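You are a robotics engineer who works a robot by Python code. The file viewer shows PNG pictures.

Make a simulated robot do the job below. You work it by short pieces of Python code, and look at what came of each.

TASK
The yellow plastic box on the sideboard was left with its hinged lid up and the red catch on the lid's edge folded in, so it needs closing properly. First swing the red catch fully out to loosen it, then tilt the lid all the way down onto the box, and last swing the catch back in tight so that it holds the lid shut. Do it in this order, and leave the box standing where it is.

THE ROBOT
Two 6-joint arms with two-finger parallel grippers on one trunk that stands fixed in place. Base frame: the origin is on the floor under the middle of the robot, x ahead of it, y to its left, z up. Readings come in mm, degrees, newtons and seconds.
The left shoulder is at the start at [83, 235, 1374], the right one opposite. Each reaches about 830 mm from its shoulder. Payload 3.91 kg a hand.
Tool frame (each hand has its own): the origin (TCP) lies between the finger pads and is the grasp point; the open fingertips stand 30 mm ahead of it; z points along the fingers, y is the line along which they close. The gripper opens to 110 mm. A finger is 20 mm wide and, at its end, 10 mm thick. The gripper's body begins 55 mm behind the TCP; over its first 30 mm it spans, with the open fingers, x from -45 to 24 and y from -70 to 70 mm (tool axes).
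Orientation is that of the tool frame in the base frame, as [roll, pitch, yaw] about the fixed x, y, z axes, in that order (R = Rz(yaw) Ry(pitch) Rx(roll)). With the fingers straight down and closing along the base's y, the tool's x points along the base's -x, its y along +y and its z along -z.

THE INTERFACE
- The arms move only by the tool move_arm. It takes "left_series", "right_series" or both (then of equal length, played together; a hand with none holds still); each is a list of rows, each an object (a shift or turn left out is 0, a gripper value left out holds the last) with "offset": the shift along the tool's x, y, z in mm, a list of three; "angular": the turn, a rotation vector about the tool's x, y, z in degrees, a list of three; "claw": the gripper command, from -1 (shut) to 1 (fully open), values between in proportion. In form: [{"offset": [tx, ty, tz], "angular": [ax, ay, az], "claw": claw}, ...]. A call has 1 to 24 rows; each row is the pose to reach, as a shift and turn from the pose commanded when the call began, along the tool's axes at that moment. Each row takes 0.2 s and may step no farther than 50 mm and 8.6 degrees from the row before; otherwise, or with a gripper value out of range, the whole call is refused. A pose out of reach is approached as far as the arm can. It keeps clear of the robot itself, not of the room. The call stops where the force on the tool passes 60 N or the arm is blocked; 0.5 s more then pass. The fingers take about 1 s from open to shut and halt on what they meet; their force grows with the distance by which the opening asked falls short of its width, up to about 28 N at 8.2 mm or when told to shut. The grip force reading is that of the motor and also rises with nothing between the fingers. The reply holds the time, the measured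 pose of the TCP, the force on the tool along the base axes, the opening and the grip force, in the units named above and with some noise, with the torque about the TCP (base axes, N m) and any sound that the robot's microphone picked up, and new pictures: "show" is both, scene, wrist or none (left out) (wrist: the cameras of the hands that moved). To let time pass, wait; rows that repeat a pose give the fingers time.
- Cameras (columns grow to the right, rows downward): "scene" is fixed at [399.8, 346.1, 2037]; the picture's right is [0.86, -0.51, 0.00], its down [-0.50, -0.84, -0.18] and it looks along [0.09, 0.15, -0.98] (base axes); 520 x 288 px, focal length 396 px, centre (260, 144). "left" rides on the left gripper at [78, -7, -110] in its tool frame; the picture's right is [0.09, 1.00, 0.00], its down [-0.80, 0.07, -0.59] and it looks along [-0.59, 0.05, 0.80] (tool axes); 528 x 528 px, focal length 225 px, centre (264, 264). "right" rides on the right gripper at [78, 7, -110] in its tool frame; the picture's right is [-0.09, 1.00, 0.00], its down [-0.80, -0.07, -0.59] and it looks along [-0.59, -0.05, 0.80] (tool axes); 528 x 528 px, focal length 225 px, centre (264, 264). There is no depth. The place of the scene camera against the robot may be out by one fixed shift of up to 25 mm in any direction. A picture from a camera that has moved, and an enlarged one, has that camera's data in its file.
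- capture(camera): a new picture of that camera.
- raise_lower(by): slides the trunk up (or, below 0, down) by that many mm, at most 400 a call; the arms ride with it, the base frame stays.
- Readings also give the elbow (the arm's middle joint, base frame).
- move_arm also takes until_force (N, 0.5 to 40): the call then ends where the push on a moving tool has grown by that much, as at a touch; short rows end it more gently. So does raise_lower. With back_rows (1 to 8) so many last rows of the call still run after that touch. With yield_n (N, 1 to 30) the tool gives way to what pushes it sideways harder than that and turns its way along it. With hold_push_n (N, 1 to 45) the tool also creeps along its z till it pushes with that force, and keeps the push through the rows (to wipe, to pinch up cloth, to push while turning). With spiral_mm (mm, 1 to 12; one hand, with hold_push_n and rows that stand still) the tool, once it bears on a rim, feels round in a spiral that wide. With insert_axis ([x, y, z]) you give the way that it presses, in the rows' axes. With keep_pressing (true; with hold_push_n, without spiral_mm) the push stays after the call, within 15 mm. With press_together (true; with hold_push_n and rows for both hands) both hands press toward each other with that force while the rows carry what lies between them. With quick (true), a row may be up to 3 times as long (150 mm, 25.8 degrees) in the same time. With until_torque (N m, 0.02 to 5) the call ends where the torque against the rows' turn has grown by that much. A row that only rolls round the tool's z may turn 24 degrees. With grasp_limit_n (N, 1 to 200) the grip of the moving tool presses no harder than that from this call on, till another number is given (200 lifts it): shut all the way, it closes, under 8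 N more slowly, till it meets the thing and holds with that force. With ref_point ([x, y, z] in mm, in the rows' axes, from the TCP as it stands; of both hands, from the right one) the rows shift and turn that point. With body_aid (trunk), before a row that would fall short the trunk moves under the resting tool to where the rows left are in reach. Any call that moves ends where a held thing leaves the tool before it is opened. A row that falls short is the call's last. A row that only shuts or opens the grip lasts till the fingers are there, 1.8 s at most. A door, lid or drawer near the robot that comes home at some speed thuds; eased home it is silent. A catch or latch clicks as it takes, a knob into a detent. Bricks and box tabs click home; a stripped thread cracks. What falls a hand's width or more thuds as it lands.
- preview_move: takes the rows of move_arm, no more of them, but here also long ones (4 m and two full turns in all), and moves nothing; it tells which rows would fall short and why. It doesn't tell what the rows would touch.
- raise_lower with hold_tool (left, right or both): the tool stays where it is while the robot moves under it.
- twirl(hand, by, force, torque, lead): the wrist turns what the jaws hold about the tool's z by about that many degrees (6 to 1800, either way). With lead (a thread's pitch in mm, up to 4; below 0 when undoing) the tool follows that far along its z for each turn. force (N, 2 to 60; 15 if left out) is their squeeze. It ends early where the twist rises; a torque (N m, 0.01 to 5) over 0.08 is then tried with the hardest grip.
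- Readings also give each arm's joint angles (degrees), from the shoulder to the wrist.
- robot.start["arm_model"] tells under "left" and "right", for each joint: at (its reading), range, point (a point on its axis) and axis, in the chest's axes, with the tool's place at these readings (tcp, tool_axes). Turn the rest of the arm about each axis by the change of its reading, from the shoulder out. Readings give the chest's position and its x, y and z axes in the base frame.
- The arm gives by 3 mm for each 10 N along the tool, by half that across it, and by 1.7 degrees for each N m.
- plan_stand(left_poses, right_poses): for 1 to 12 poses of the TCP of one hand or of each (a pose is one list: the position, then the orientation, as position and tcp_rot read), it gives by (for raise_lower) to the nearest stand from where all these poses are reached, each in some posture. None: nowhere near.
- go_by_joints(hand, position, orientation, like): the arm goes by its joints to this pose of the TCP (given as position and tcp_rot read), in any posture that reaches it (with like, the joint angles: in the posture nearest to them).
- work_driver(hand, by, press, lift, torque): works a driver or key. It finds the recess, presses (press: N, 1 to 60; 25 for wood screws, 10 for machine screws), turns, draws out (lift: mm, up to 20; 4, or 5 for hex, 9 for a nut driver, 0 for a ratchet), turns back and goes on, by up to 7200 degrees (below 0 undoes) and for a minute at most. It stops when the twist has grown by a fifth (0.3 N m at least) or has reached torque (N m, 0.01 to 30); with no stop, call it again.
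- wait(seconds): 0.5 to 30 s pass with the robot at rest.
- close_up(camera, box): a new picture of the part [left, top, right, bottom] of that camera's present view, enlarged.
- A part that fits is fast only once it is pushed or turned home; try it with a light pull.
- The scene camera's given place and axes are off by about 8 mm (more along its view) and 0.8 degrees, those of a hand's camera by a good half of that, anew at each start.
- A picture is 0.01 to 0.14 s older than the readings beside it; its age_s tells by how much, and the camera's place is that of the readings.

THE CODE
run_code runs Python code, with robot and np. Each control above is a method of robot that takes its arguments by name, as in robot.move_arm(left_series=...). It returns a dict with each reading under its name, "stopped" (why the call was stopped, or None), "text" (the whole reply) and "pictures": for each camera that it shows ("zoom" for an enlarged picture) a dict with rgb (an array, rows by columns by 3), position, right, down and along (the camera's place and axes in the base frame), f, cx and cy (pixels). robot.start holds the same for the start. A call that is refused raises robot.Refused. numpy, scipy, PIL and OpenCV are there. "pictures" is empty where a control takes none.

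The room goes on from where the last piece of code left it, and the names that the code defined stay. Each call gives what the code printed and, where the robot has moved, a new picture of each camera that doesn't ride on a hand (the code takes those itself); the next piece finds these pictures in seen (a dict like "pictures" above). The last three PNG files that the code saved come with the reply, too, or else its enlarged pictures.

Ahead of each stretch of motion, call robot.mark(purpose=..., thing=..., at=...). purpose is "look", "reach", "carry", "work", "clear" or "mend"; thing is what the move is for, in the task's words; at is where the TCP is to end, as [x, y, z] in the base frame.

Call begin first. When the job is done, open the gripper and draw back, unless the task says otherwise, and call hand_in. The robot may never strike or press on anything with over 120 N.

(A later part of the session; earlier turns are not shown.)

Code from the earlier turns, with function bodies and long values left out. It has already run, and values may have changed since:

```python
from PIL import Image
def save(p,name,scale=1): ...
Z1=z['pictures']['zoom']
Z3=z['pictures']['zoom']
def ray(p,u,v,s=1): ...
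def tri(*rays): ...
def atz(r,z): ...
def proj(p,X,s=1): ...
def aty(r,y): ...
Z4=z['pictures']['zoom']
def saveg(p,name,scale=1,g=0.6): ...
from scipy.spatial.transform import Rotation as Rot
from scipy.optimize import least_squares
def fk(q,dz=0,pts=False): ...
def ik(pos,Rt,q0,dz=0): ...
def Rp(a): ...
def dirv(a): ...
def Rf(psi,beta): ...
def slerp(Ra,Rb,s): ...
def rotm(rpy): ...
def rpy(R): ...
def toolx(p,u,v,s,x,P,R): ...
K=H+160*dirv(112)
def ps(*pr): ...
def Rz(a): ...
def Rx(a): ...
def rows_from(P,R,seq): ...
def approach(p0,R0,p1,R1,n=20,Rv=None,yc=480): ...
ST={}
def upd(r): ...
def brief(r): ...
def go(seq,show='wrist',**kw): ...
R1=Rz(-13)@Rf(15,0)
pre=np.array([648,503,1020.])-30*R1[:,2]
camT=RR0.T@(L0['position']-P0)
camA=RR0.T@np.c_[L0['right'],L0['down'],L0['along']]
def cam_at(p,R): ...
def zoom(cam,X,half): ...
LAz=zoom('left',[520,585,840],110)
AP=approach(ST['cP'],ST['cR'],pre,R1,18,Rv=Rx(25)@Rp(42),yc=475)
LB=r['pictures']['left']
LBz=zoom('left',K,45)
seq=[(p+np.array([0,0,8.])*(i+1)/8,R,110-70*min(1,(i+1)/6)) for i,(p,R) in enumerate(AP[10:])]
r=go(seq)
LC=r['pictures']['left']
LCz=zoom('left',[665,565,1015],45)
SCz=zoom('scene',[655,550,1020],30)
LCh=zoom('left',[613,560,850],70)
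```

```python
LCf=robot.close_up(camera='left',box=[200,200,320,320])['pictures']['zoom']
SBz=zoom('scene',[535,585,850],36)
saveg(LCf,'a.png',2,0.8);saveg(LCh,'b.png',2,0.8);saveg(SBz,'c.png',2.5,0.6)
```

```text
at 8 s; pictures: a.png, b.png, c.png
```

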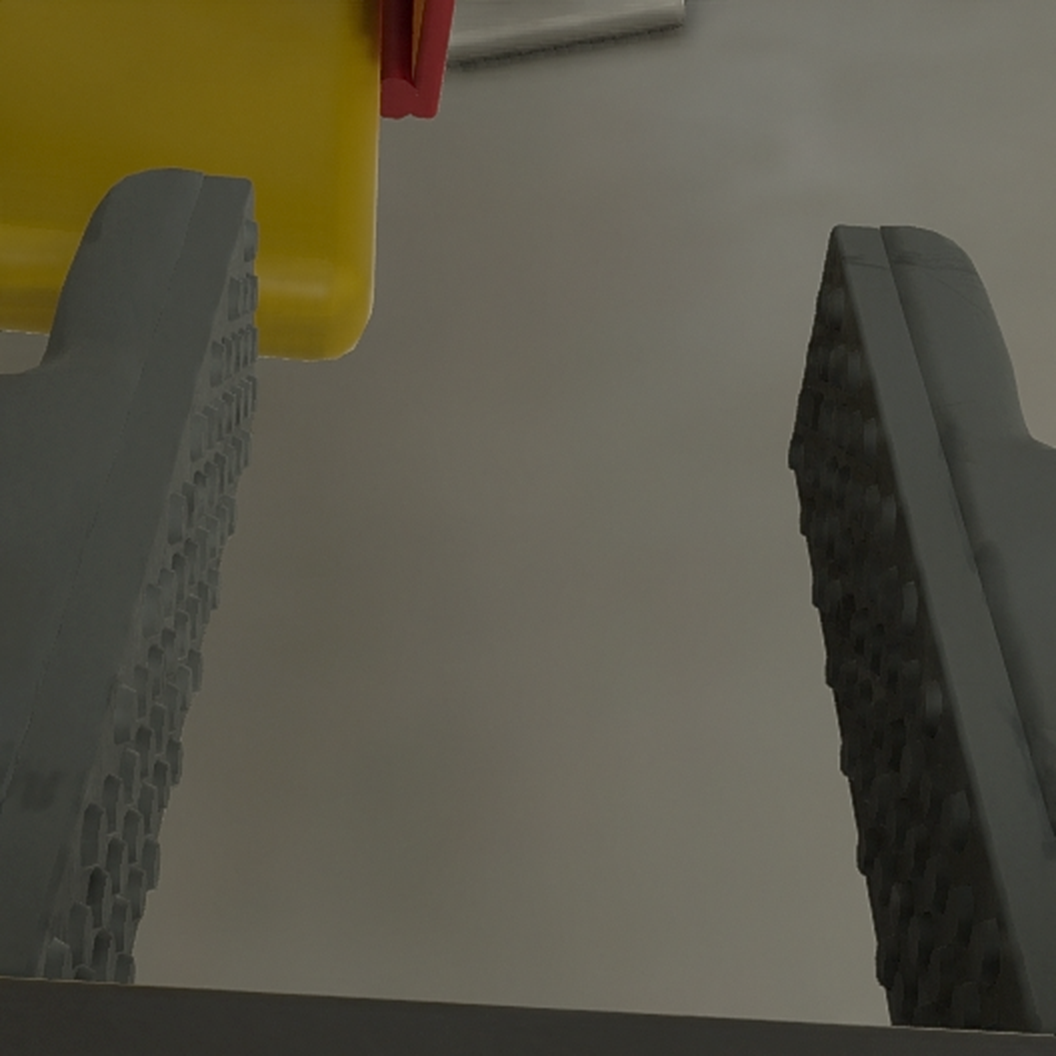

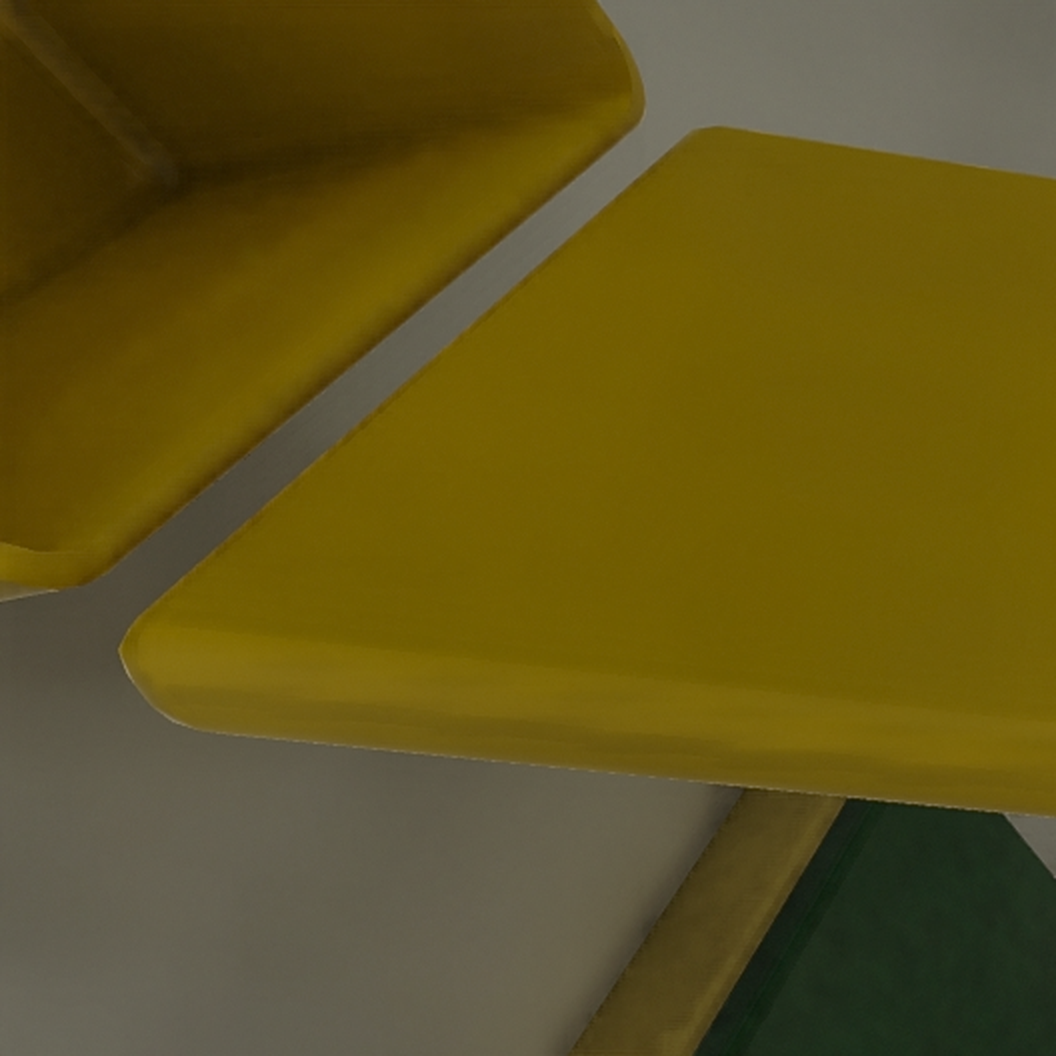

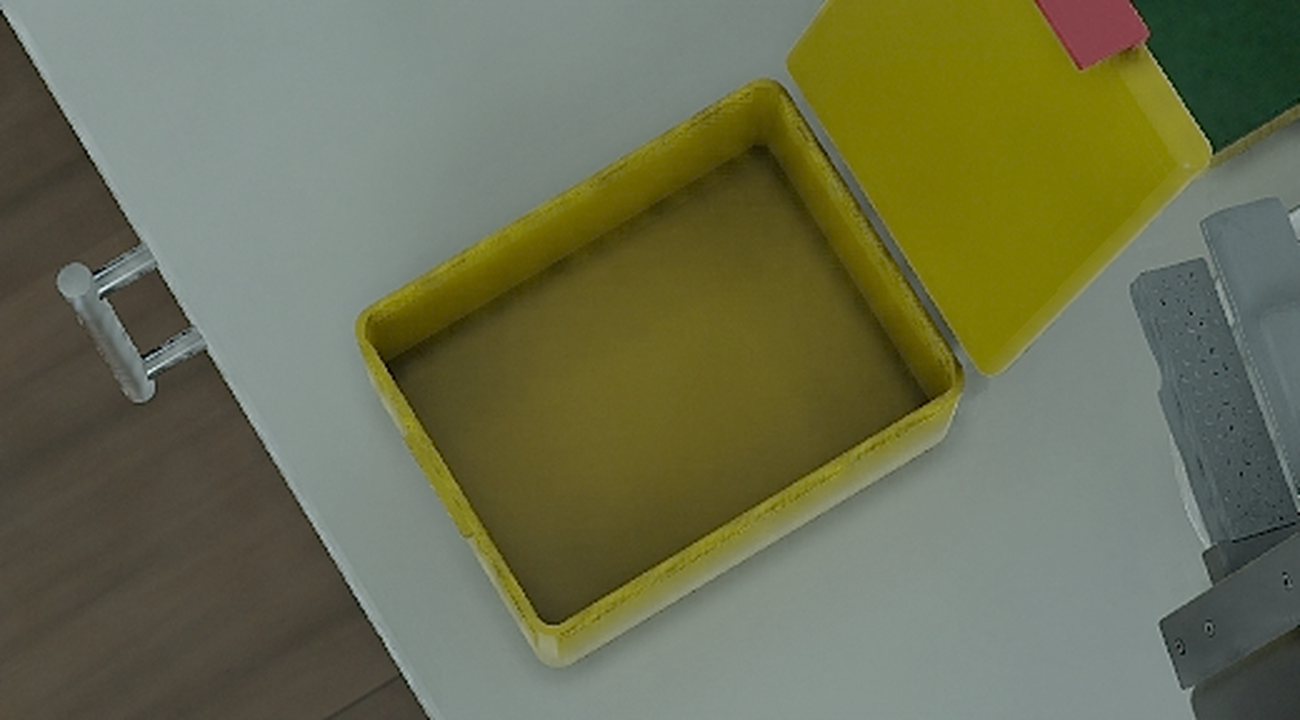

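```python
par0=dict(xf=458,xb=611,by=583,yaw=0,w=58,t=3,zr=860,zt=790,kx=671,kz=1012,th=110,a0=-162,a1=-2,b0=-4,b1=4,wl=60,Lc=24,c0=-2,d0=2,d1=5,wc=22,wp=21,hk=19,hd=-3,wh=18,phi=0,
  htx=0,hty=0,htz=0,hrx=0,hry=0,hrz=0,stx=0,sty=0,stz=0,srx=0,sry=0,srz=0,fw=10,fg=0.7,fz=30)
names=list(par0)
def corr(p,m):
    A=np.c_[p['right'],p['down'],p['along']];k='s' if p['position'][2]>1900 else 'h'
    A2=A@Rot.from_rotvec([m[k+'rx'],m[k+'ry'],m[k+'rz']],degrees=True).as_matrix()
    return dict(position=p['position']+A@np.array([m[k+'tx'],m[k+'ty'],m[k+'tz']]),right=A2[:,0],down=A2[:,1],along=A2[:,2],f=p['f'],cx=p['cx'],cy=p['cy'],rgb=p.get('rgb'))
def W(m,x,y,z): return Rz(m['yaw'])@np.array([x-600,y,z])+[600,m['by'],0]
def Lw(m,a,y,b):
    v=np.array([m['kx'],0,m['kz']])+a*dirv(m['th'])+b*dirv(m['th']+90);return W(m,v[0],y,v[2])
def Cw(m,c,y,d):
    v=np.array([m['kx'],0,m['kz']])+c*dirv(m['th']-90+m['phi'])+d*dirv(m['th']+m['phi']);return W(m,v[0],y,v[2])
PB=np.array([547.2,470.2,1013.0]);RB=np.c_[LB['right'],LB['down'],LB['along']]@camA.T;PB=LB['position']-RB@camT
def toolpose(p):
    R=np.c_[p['right'],p['down'],p['along']]@camA.T;return p['position']-R@camT,R
def resid(m,verbose=False):
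    out=[]
    def pt(p,s,uv,X,sig=0.4,n=''):
        c=corr(p,m);o,d=ray(c,*uv,s);e=(X-o)-d*((X-o)@d);r=[e@c['right']/sig,e@c['down']/sig];out.extend(r)
        if verbose and np.hypot(*r)>2: print('pt',n,uv,np.array(r)*sig)
    def ln(p,s,uvs,A,B,sig=0.7,n=''):
        c=corr(p,m)
        for uv in uvs:
            o,d=ray(c,*uv,s);nn=np.cross(d,B-A);nn/=np.linalg.norm(nn);r=(A-o)@nn/sig;out.append(r)
            if verbose and abs(r)>2: print('ln',n,uv,round(r*sig,1))
    g=m
    IF=(W(m,g['xf']+g['t'],-1,g['zr']),W(m,g['xf']+g['t'],1,g['zr']))
    IR=(W(m,500,-g['w']+g['t'],g['zr']),W(m,600,-g['w']+g['t'],g['zr']))
    OL=(W(m,500,g['w'],g['zr']),W(m,600,g['w'],g['zr']))
    OB=(W(m,g['xb'],-1,g['zr']),W(m,g['xb'],1,g['zr']))
    BF=(W(m,g['xf'],-1,g['zt']),W(m,g['xf'],1,g['zt']))
    BR=(W(m,500,-g['w'],g['zt']),W(m,600,-g['w'],g['zt']))
    for p,s,L in [(Z3,2,[(IF,[(400,178),(750,207)]),(IR,[(376,220),(312,580)]),(OL,[(765,245),(641,600)]),(OB,[(330,605),(600,624)]),(BF,[(380,95),(670,119)]),(BR,[(343,125),(288,470)])]),
      (LAz,2,[(IF,[(430,403),(800,428)]),(IR,[(398,435),(326,705)]),(BF,[(390,272),(700,296)]),(BR,[(349,305),(284,590)]),(OL,[(826,460)])]),
      (LB,2,[(IR,[(350,10),(412,300)]),(OL,[(598,10),(574,230)]),(OB,[(440,318),(555,258)]),(BR,[(262,10),(342,250)])]),
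      (LCh,2,[(OB,[(130,556),(620,140)])]),
      (SBz,2.5,[(OL,[(385,297),(740,85)]),(OB,[(795,104),(945,345)]),(IR,[(580,616),(930,402)]),(IF,[(375,345),(535,610)]),(BR,[(590,657),(925,452)]),(BF,[(372,385),(525,640)])])]:
        for AB,uvs in L: ln(p,s,uvs,*AB,n='box')
    TE=(Lw(m,g['a1'],-1,0),Lw(m,g['a1'],1,0));TO=(Lw(m,g['a1']-1,-1,g['b1']),Lw(m,g['a1']-1,1,g['b1']))
    ORr=(Lw(m,0,-g['wl'],g['b1']),Lw(m,-100,-g['wl'],g['b1']));IL=(Lw(m,0,g['wl'],g['b0']),Lw(m,-100,g['wl'],g['b0']));IB=(Lw(m,g['a0'],-1,g['b0']),Lw(m,g['a0'],1,g['b0']))
    for p,s,L in [(LCz,2,[(TE,[(448,100),(428,820)]),(ORr,[(300,912)])]),(LCh,2,[(ORr,[(250,737),(1000,812)]),(IL,[(750,131),(1000,170)]),(IB,[(160,600),(670,152)])]),
      (LBz,2,[(IL,[(770,25),(890,180)]),(ORr,[(10,762),(85,860)]),(TE,[(200,853),(740,393)])]),(Z3,2,[(IB,[(320,618),(600,635)]),(IL,[(640,690),(688,960)]),(ORr,[(291,660),(298,940)])]),
      (SCz,2.5,[(IL,[(290,277),(465,35)]),(IB,[(285,345),(485,665)]),(ORr,[(550,662),(745,468)]),(TO,[(530,35),(765,400)])])]:
        for AB,uvs in L: ln(p,s,uvs,*AB,n='lid')
    TL=Cw(m,g['Lc'],g['wc'],g['d1']);TR=Cw(m,g['Lc'],-g['wc'],g['d1']);BL=Cw(m,g['c0'],g['wc'],g['d1']);BRr=Cw(m,g['c0'],-g['wc'],g['d1']);PN=Cw(m,0,-g['wp'],0)
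    for uv,X in [((451,276),TL),((612,201),BL),((808,506),BRr),((650,584),TR)]: pt(Z4,2.5,uv,X,n='Z4')
    for uv,X in [((556,318),TR),((548,24),TL),((512,592),BRr),((514,316),Cw(m,g['Lc'],-g['wc'],g['d0'])),((459,565),PN),((452,355),Cw(m,g['hk'],-g['wh'],g['hd'])),((459,112),Cw(m,g['hk'],g['wh'],g['hd']))]: pt(LCz,2,uv,X,n='LCz')
    for uv,X in [((428,731),BRr),((556,686),TR),((409,696),PN),((500,622),Cw(m,g['hk'],-g['wh'],g['hd']))]: pt(LBz,2,uv,X,n='LBz')
    def F(p,sx,sy,gap):
        P,R=toolpose(p);return P+R@np.array([sx*g['fw'],sy*(gap/2+g['fg']),g['fz']])
    pt(LBz,2,(795,279),F(LBz,1,1,110),n='f');pt(LBz,2,(694,572),F(LBz,-1,1,110),n='f')
    pt(LB,2,(345,432),F(LB,1,-1,110),.7,n='f');pt(LB,2,(352,487),F(LB,-1,-1,110),.7,n='f')
    pt(LCf,2,(252,179),F(LCf,1,-1,40),n='f');pt(LCf,2,(834,225),F(LCf,1,1,40),n='f');pt(LCf,2,(792,452),F(LCf,-1,1,40),1,n='f')
    pt(SCz,2.5,(692,567),F(LC,1,-1,40),.7,n='fs');pt(SCz,2.5,(768,547),F(LC,-1,-1,40),.7,n='fs');pt(SCz,2.5,(764,506),F(LC,1,1,40),.7,n='fs')
    for k,s in dict(htx=3,hty=3,htz=4,hrx=.5,hry=.5,hrz=.5,stx=15,sty=15,stz=18,srx=.8,sry=.8,srz=.8,fw=.7,fg=.7,fz=1,phi=2).items(): out.append((m[k]-par0[k])/s)
    return np.array(out)
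sol=least_squares(lambda x:resid(dict(zip(names,x))),[float(par0[k]) for k in names],loss='soft_l1')
M=dict(zip(names,sol.x));sd=np.sqrt(np.diag(np.linalg.inv(sol.jac.T@sol.jac)))
print({k:(round(float(M[k]),1),round(float(s),1)) for k,s in zip(names,sd)});rr=resid(M,True);print(np.sqrt(np.mean(rr**2)))
```

```text
{'xf': (454.0, 0.9), 'xb': (604.0, 0.9), 'by': (578.8, 0.7), 'yaw': (0.2, 0.2), 'w': (57.7, 0.4), 't': (3.6, 0.6), 'zr': (867.5, 1.2), 'zt': (802.3, 2.1), 'kx': (661.7, 1.3), 'kz': (1012.5, 0.6), 'th': (110.6, 0.4), 'a0': (-153.0, 1.2), 'a1': (-1.8, 0.8), 'b0': (-0.6, 1.8), 'b1': (6.3, 1.5), 'wl': (57.8, 0.4), 'Lc': (19.2, 1.3), 'c0': (-4.6, 1.4), 'd0': (1.0, 0.9), 'd1': (4.2, 0.7), 'wc': (21.7, 0.2), 'wp': (24.2, 1.4), 'hk': (12.9, 1.3), 'hd': (-2.5, 0.8), 'wh': (17.9, 0.6), 'phi': (-1.7, 1.3), 'htx': (1.1, 0.4), 'hty': (-0.9, 0.6), 'htz': (12.1, 0.7), 'hrx': (0.1, 0.1), 'hry': (0.0, 0.1), 'hrz': (0.0, 0.1), 'stx': (-5.5, 5.0), 'sty': (-9.7, 5.2), 'stz': (22.6, 4.6), 'srx': (-0.7, 0.3), 'sry': (0.2, 0.3), 'srz': (0.3, 0.2), 'fw': (9.9, 0.3), 'fg': (0.9, 0.3), 'fz': (30.7, 0.7)}
ln box (284, 590) -1.5
pt LCz (512, 592) [0.6 0.6]
pt LCz (459, 565) [ 0.9 -0.1]
pt LBz (428, 731) [-0.1 -0.9]
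pt LBz (556, 686) [-0.4 -1.4]
pt LBz (500, 622) [-0.2 -1.7]
0.9077937918053115
at 8 s; pictures: none, as the robot has not moved
```

```python
_corr=corr
def corr(p,m):
    c=_corr(p,m)
    if p['position'][2]<1900: c['f']=c['f']*(1+m.get('fs',0)/100)
    return c
n2=names+['fs']
def f2(x):
    m=dict(zip(n2,x));return np.r_[resid(m),m['fs']/3,(m['wp']-m['wc'])/0.3]
s2=least_squares(f2,np.r_[sol.x,0],loss='soft_l1');M2=dict(zip(n2,s2.x));sd=np.sqrt(np.diag(np.linalg.inv(s2.jac.T@s2.jac)))
print({k:(round(float(M2[k]),1),round(float(s),1)) for k,s in zip(n2,sd)});rr=resid(M2,True);print(np.sqrt(np.mean(rr**2)))
from PIL import ImageDraw
import itertools
def boxedges(fn,r1,r2,r3):
    V={k:fn(r1[k[0]],r2[k[1]],r3[k[2]]) for k in itertools.product((0,1),repeat=3)}
    return [(V[a],V[b]) for a in V for b in V if a<b and sum(x!=y for x,y in zip(a,b))==1]
def overlay(p,m,name,s=2,g=0.75):
    a=(255*(np.asarray(p['rgb'])/255.)**g).astype(np.uint8);im=Image.fromarray(a);im=im.resize((int(im.width*s),int(im.height*s)),Image.LANCZOS);d=ImageDraw.Draw(im);c=corr(p,m)
    for col,E in [('cyan',boxedges(lambda *a:W(m,*a),(m['xf'],m['xb']),(-m['w'],m['w']),(m['zt'],m['zr']))),('blue',boxedges(lambda *a:Lw(m,*a),(m['a0'],m['a1']),(-m['wl'],m['wl']),(m['b0'],m['b1']))),('lime',boxedges(lambda *a:Cw(m,*a),(m['c0'],m['Lc']),(-m['wc'],m['wc']),(m['d0'],m['d1'])))]:
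        for A,B in E:
            if (A-c['position'])@c['along']>5 and (B-c['position'])@c['along']>5: d.line([tuple(proj(c,A,s)),tuple(proj(c,B,s))],fill=col)
    im.save(name)
overlay(LCz,M2,'a.png');overlay(LBz,M2,'b.png');overlay(SBz,M2,'c.png',2.5,.6)
```

```text
{'xf': (454.0, 0.9), 'xb': (603.7, 0.9), 'by': (578.4, 0.7), 'yaw': (0.2, 0.2), 'w': (57.6, 0.5), 't': (3.6, 0.6), 'zr': (867.8, 1.2), 'zt': (802.7, 2.1), 'kx': (663.3, 0.8), 'kz': (1011.7, 0.6), 'th': (110.5, 0.4), 'a0': (-152.8, 1.2), 'a1': (-1.5, 0.8), 'b0': (-3.0, 1.2), 'b1': (4.1, 0.9), 'wl': (57.6, 0.5), 'Lc': (21.2, 0.7), 'c0': (-2.5, 0.7), 'd0': (1.3, 0.8), 'd1': (4.5, 0.7), 'wc': (21.7, 0.2), 'wp': (21.7, 0.4), 'hk': (14.9, 0.7), 'hd': (-2.3, 0.7), 'wh': (17.8, 0.6), 'phi': (-1.8, 1.4), 'htx': (1.1, 0.4), 'hty': (-0.6, 0.6), 'htz': (10.8, 1.9), 'hrx': (0.2, 0.1), 'hry': (0.0, 0.1), 'hrz': (0.0, 0.1), 'stx': (-4.4, 5.0), 'sty': (-10.3, 5.2), 'stz': (24.2, 5.0), 'srx': (-0.8, 0.3), 'sry': (0.1, 0.3), 'srz': (0.3, 0.2), 'fw': (9.9, 0.3), 'fg': (1.0, 0.4), 'fz': (30.4, 0.7), 'fs': (0.6, 0.8)}
ln box (284, 590) -1.5
pt LCz (512, 592) [0.8 0.5]
pt LBz (556, 686) [-0.6 -1.2]
pt LBz (409, 696) [-0.  -1.3]
pt LBz (500, 622) [-0.3 -1.7]
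0.922836569688728
at 8 s; pictures: a.png, b.png, c.png
```

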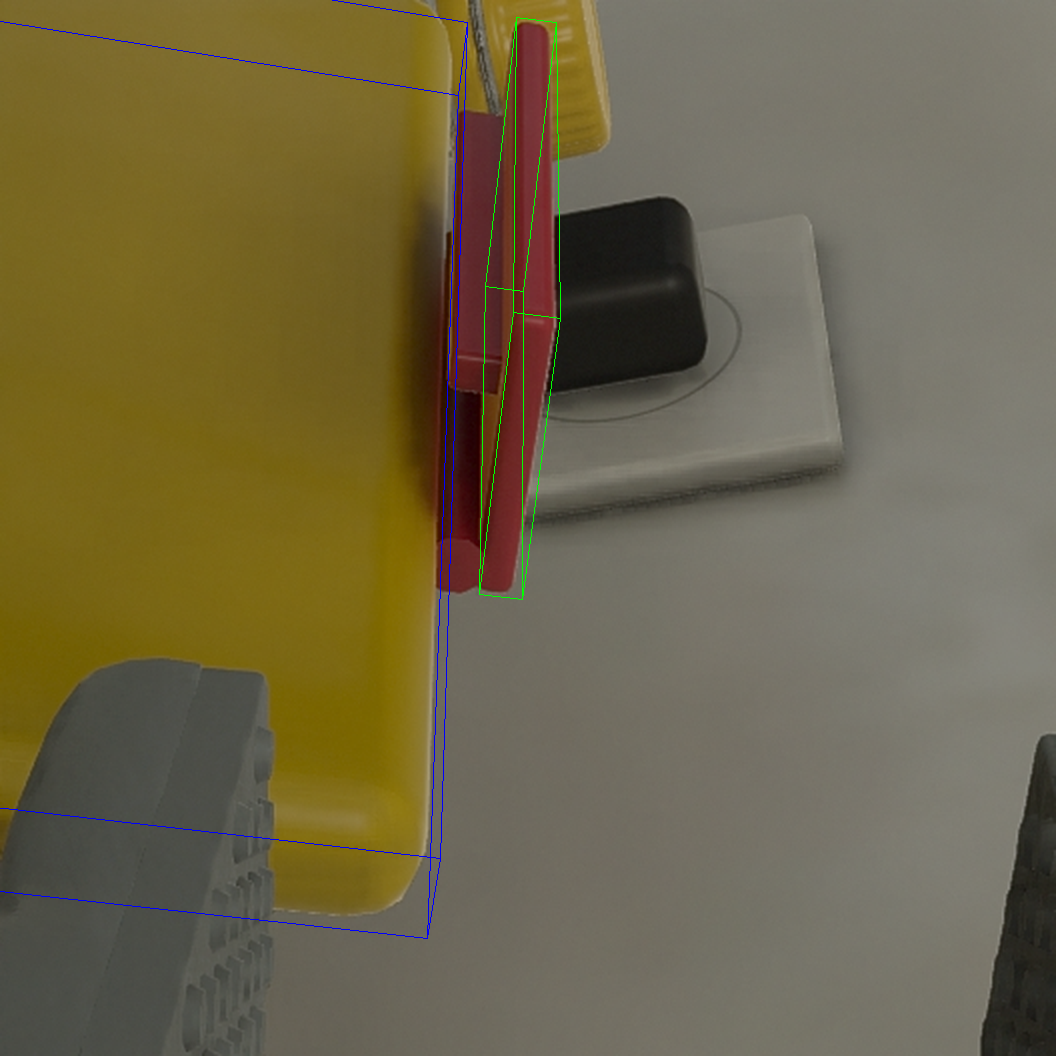

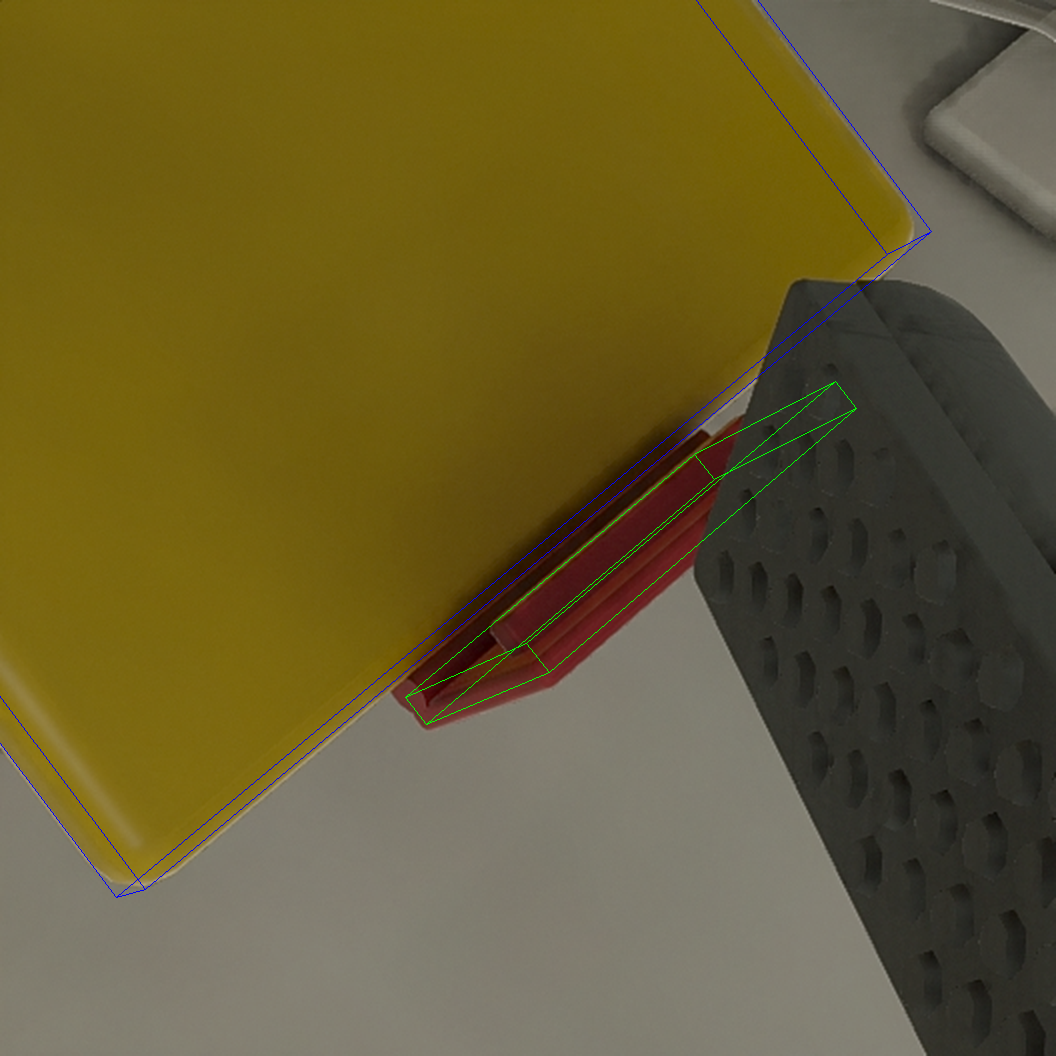

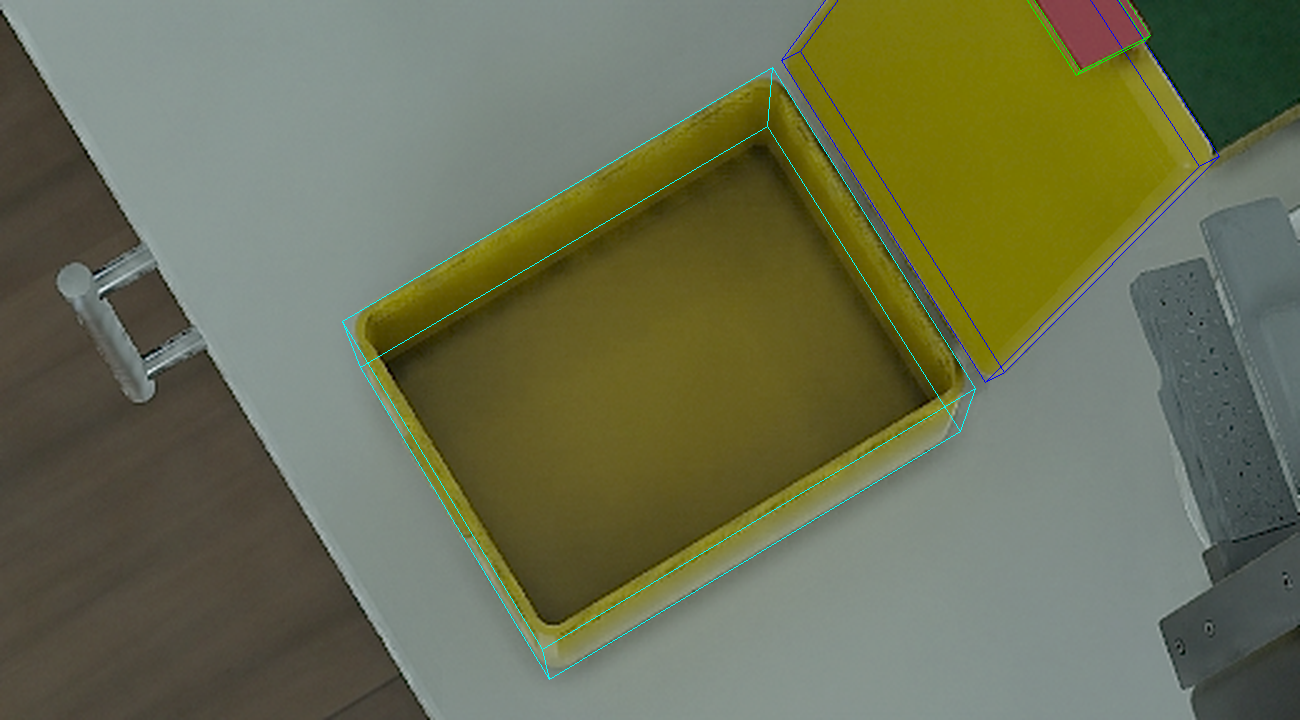

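```python
M=M2
K=np.array([663.3,578.6,1012.1]);TH=110.0
def catchpose(phi,dc=0,dd=0,delta=30,g=28,yaw=5,y=None,psi=None):
    a=TH-90+phi
    R=Rz(-yaw)@Rf(a+delta if psi is None else psi,0)
    pb=K+(21.2+dc)*dirv(a)+(1.3+dd)*dirv(a+90)-3*R[:,0]
    if y is not None: pb[1]=y
    return pb-30*R[:,2]+g/2*R[:,1],R
bias=ST['P']-ST['cP'];print(bias)
pI,RI=catchpose(0,2,-6)
print(robot.preview_move(left_series=rows_from(ST['cP'],ST['cR'],[(pI-bias,RI)]+[(catchpose(f)[0]-bias,catchpose(f)[1]) for f in (0,30,60,90,100,110)]))['text'])
pb0=ST['P']+30*ST['R'][:,2]-20*ST['R'][:,1];pb1=pI+30*RI[:,2]-14*RI[:,1];print(pb0,pb1)
seq=[];n=8
for i in range(1,n+1):
    s=i/n;s=0.5*s+0.5*s*s*(3-2*s);R=slerp(ST['cR'],RI,s);gg=40-12*min(1,i/3)
    pb=pb0+(pb1-pb0)*s
    seq.append((pb-30*R[:,2]+gg/2*R[:,1]-bias,R,28))
    e=pb-10*R[:,0]-K;ea=e+gg*R[:,1];print(round(pb[1]),'B inner c,d',round(e@dirv(20),1),round(e@dirv(110),1),'A inner',round(ea@dirv(20),1),round(ea@dirv(110),1))
robot.mark(purpose='reach',thing='red catch',at=[float(x) for x in pI])
r=go(seq)
D1=zoom('left',K,55);overlay(D1,M,'a.png')
SD=zoom('scene',[620,570,950],40);overlay(SD,M,'b.png',2.5,.6)
```

```text
[-1.7 -1.3  0.7]
every row is in reach
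[ 641.3  502.9 1009.3] [ 641.8  578.4 1013.3]
509 B inner c,d 10.0 -9.5 A inner 11.5 26.4
518 B inner c,d 10.1 -9.8 A inner 9.1 22.1
529 B inner c,d 10.3 -10.1 A inner 7.0 17.7
541 B inner c,d 10.5 -10.4 A inner 4.6 16.9
552 B inner c,d 10.9 -10.7 A inner 2.4 15.9
563 B inner c,d 11.3 -10.9 A inner 0.5 14.8
572 B inner c,d 11.7 -11.1 A inner -1.0 13.8
578 B inner c,d 12.0 -11.2 A inner -2.0 13.0
t: 10.8
left_position: [650.2, 548.6, 1021.3]
left_tcp_rot: [90.2, -50.1, 174.7]
left_wrist_force: [-0.3, 0.3, -0.2]
left_moment: [-0.02, 0.02, 0.0]
left_grip_width: 27.7
left_grasp_force: 0.1
left_joint angles: [42.8, 23.0, 0.0, 58.9, -67.3, -83.7, -62.6]
left_elbow: [345.2, 346.3, 980.8]
left joints allow a turn about the tool's z of: [110.0, -230.0]
trunk travel left (down, up): [-689.0, 251.0]
chest position: [5.0, -1.2, 1195.8]
err [-1.3 -0.3 -0.3] [-0.1  0.1 -0.1]
at 11 s; pictures: scene, a.png, b.png
```

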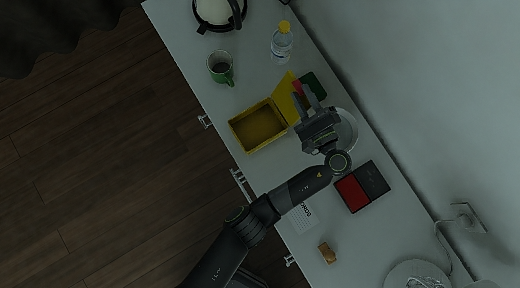

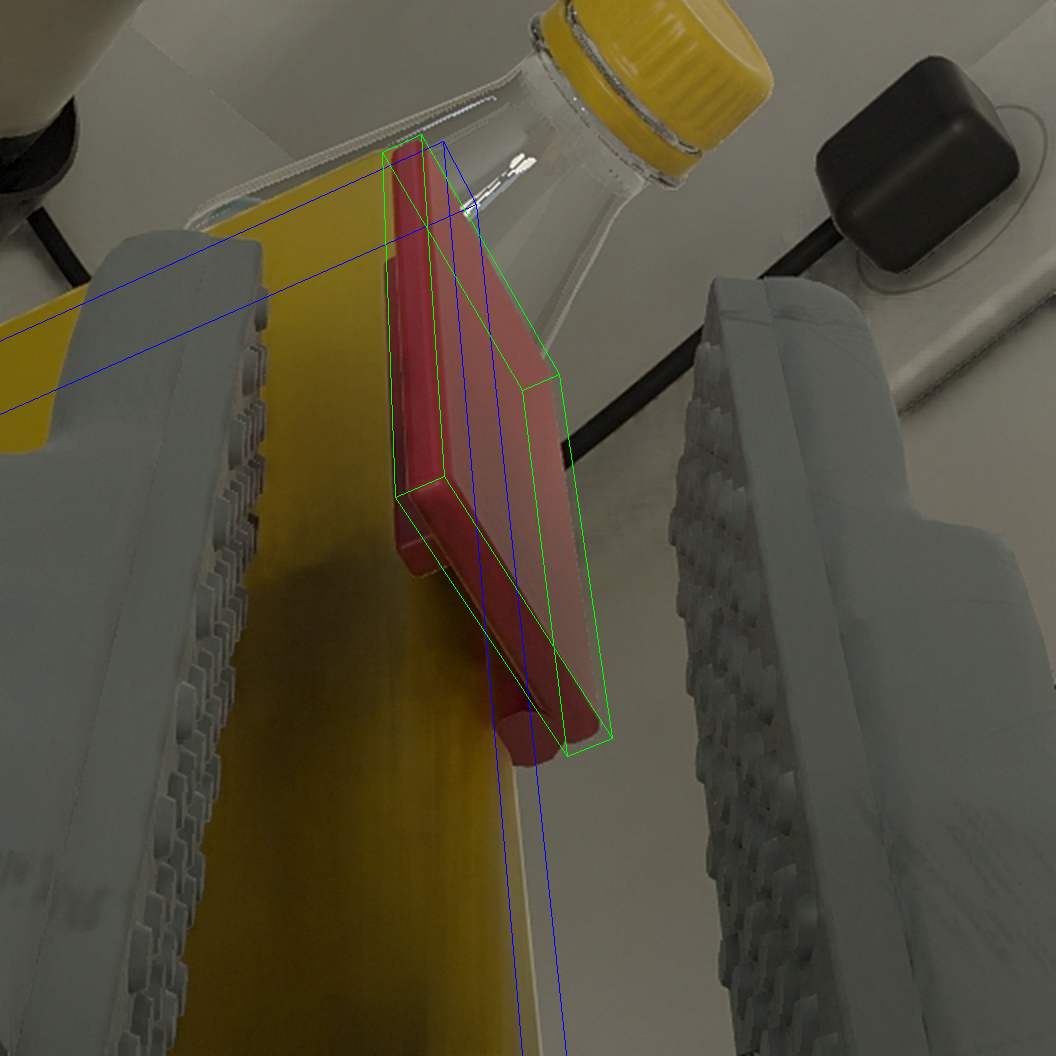

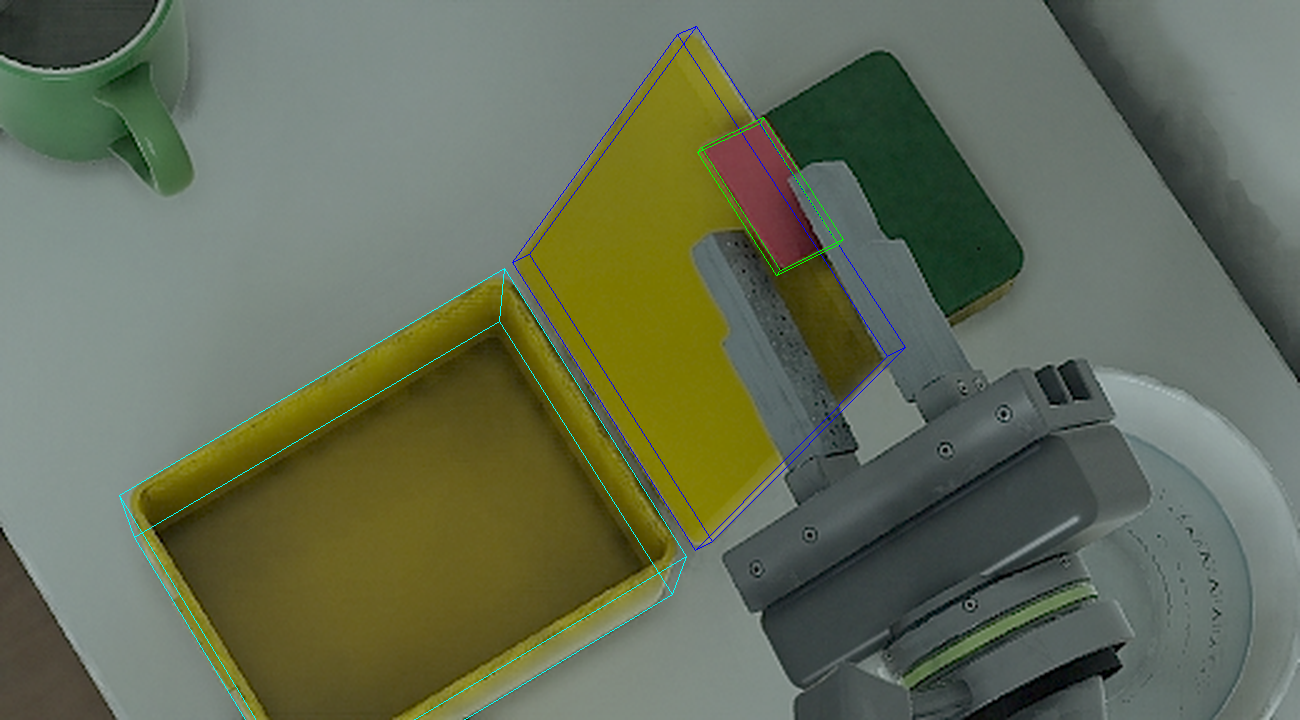

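```python
bias=np.array([-1.4,-0.5,-0.2]);K=np.array([663.0,578.6,1012.1])
seq=[catchpose(0,1.3,-3),catchpose(1,.6,-0.5)]+[catchpose(f,0.3,0.5) for f in (5,11,18,25,32,39,45,50)]
seq=[(p-bias,R) for p,R in seq]
robot.mark(purpose='work',thing='red catch',at=[float(x) for x in catchpose(90)[0]])
r=go(seq,until_force=8)
D2=zoom('left',K+10*dirv(70),55);overlay(D2,dict(M,phi=50),'a.png')
SD=zoom('scene',[620,570,950],40);overlay(SD,dict(M,phi=50),'b.png',2.5,.6)
```

```text
t: 14.0
left_position: [666.1, 549.2, 1029.4]
left_tcp_rot: [-90.1, -79.9, -5.0]
left_wrist_force: [-0.5, 0.4, 0.6]
left_moment: [0.0, -0.04, -0.02]
left_grip_width: 27.7
left_grasp_force: 0.1
left_joint angles: [46.4, 22.8, 0.0, 53.2, -68.1, -82.5, -110.7]
left_elbow: [355.6, 339.0, 997.0]
left joints allow a turn about the tool's z of: [60.0, -280.0]
trunk travel left (down, up): [-689.0, 251.0]
chest position: [5.2, -1.2, 1195.8]
err [-3.2  1.1  1.7] [-0.   0.1 -0.1]
at 14 s; pictures: scene, a.png, b.png
```

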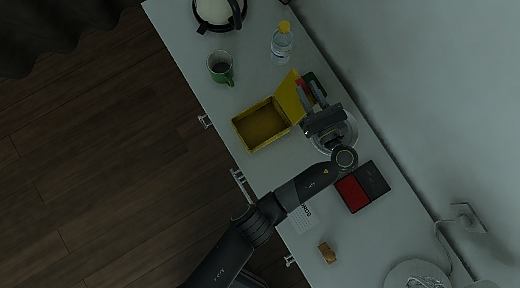

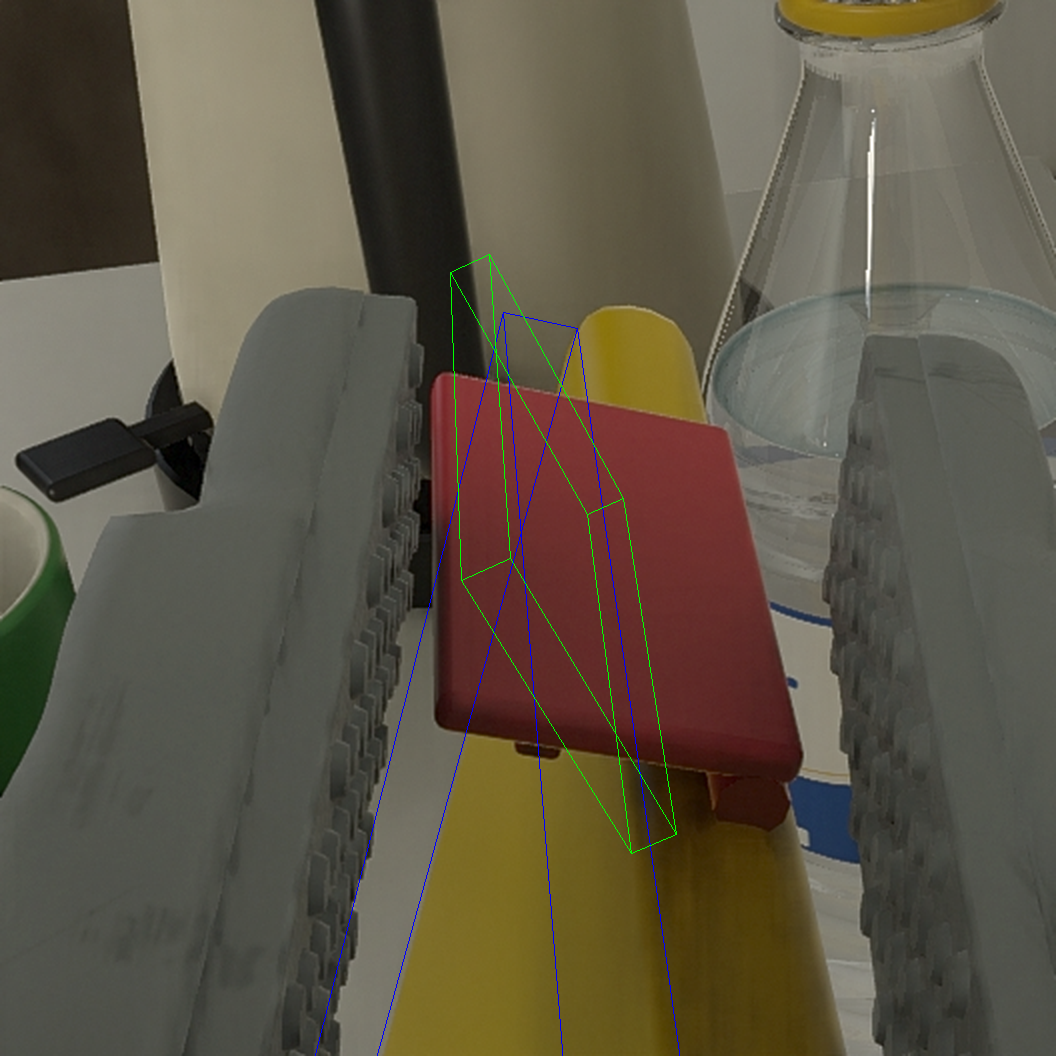

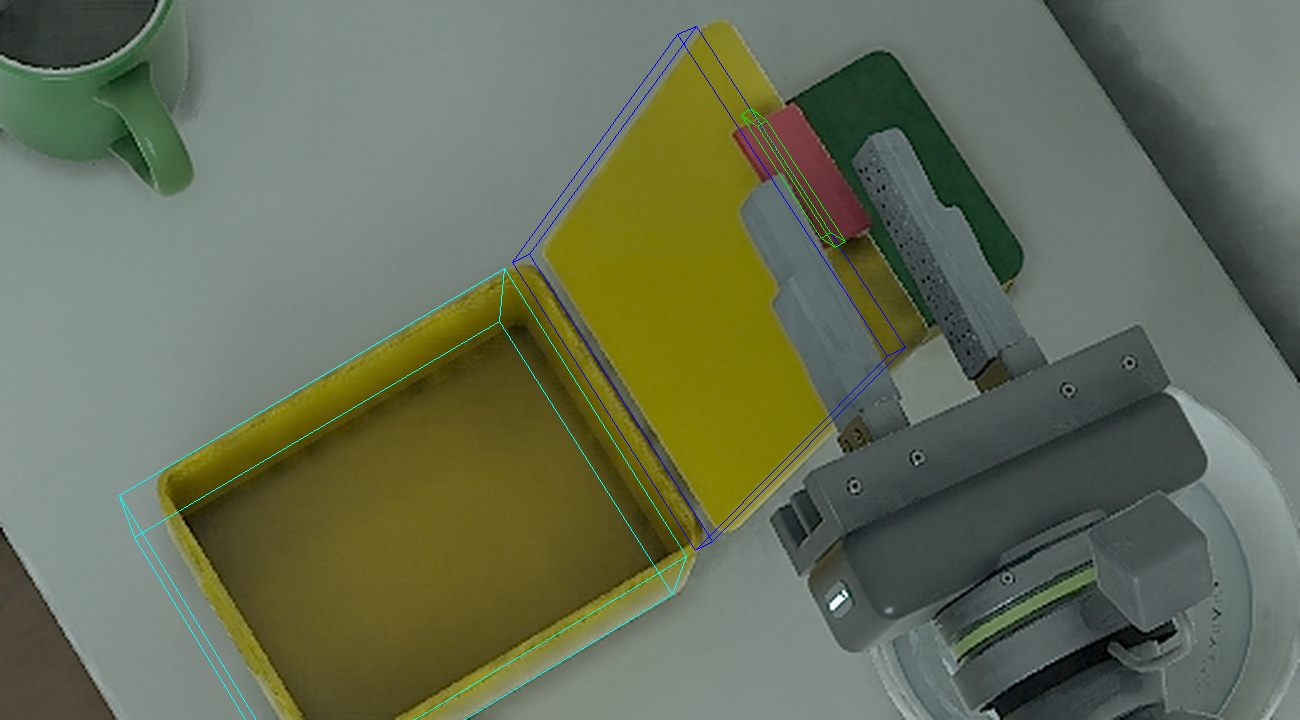

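```python
SE=zoom('scene',[545,585,850],36);saveg(SE,'a.png',2.5,.6)
SE2=zoom('scene',[665,575,1010],24);saveg(SE2,'b.png',2.5,.6)
LE=robot.capture(camera='left')['pictures']['left'];saveg(LE,'c.png',2,.8)
```

```text
at 14 s; pictures: a.png, b.png, c.png
```

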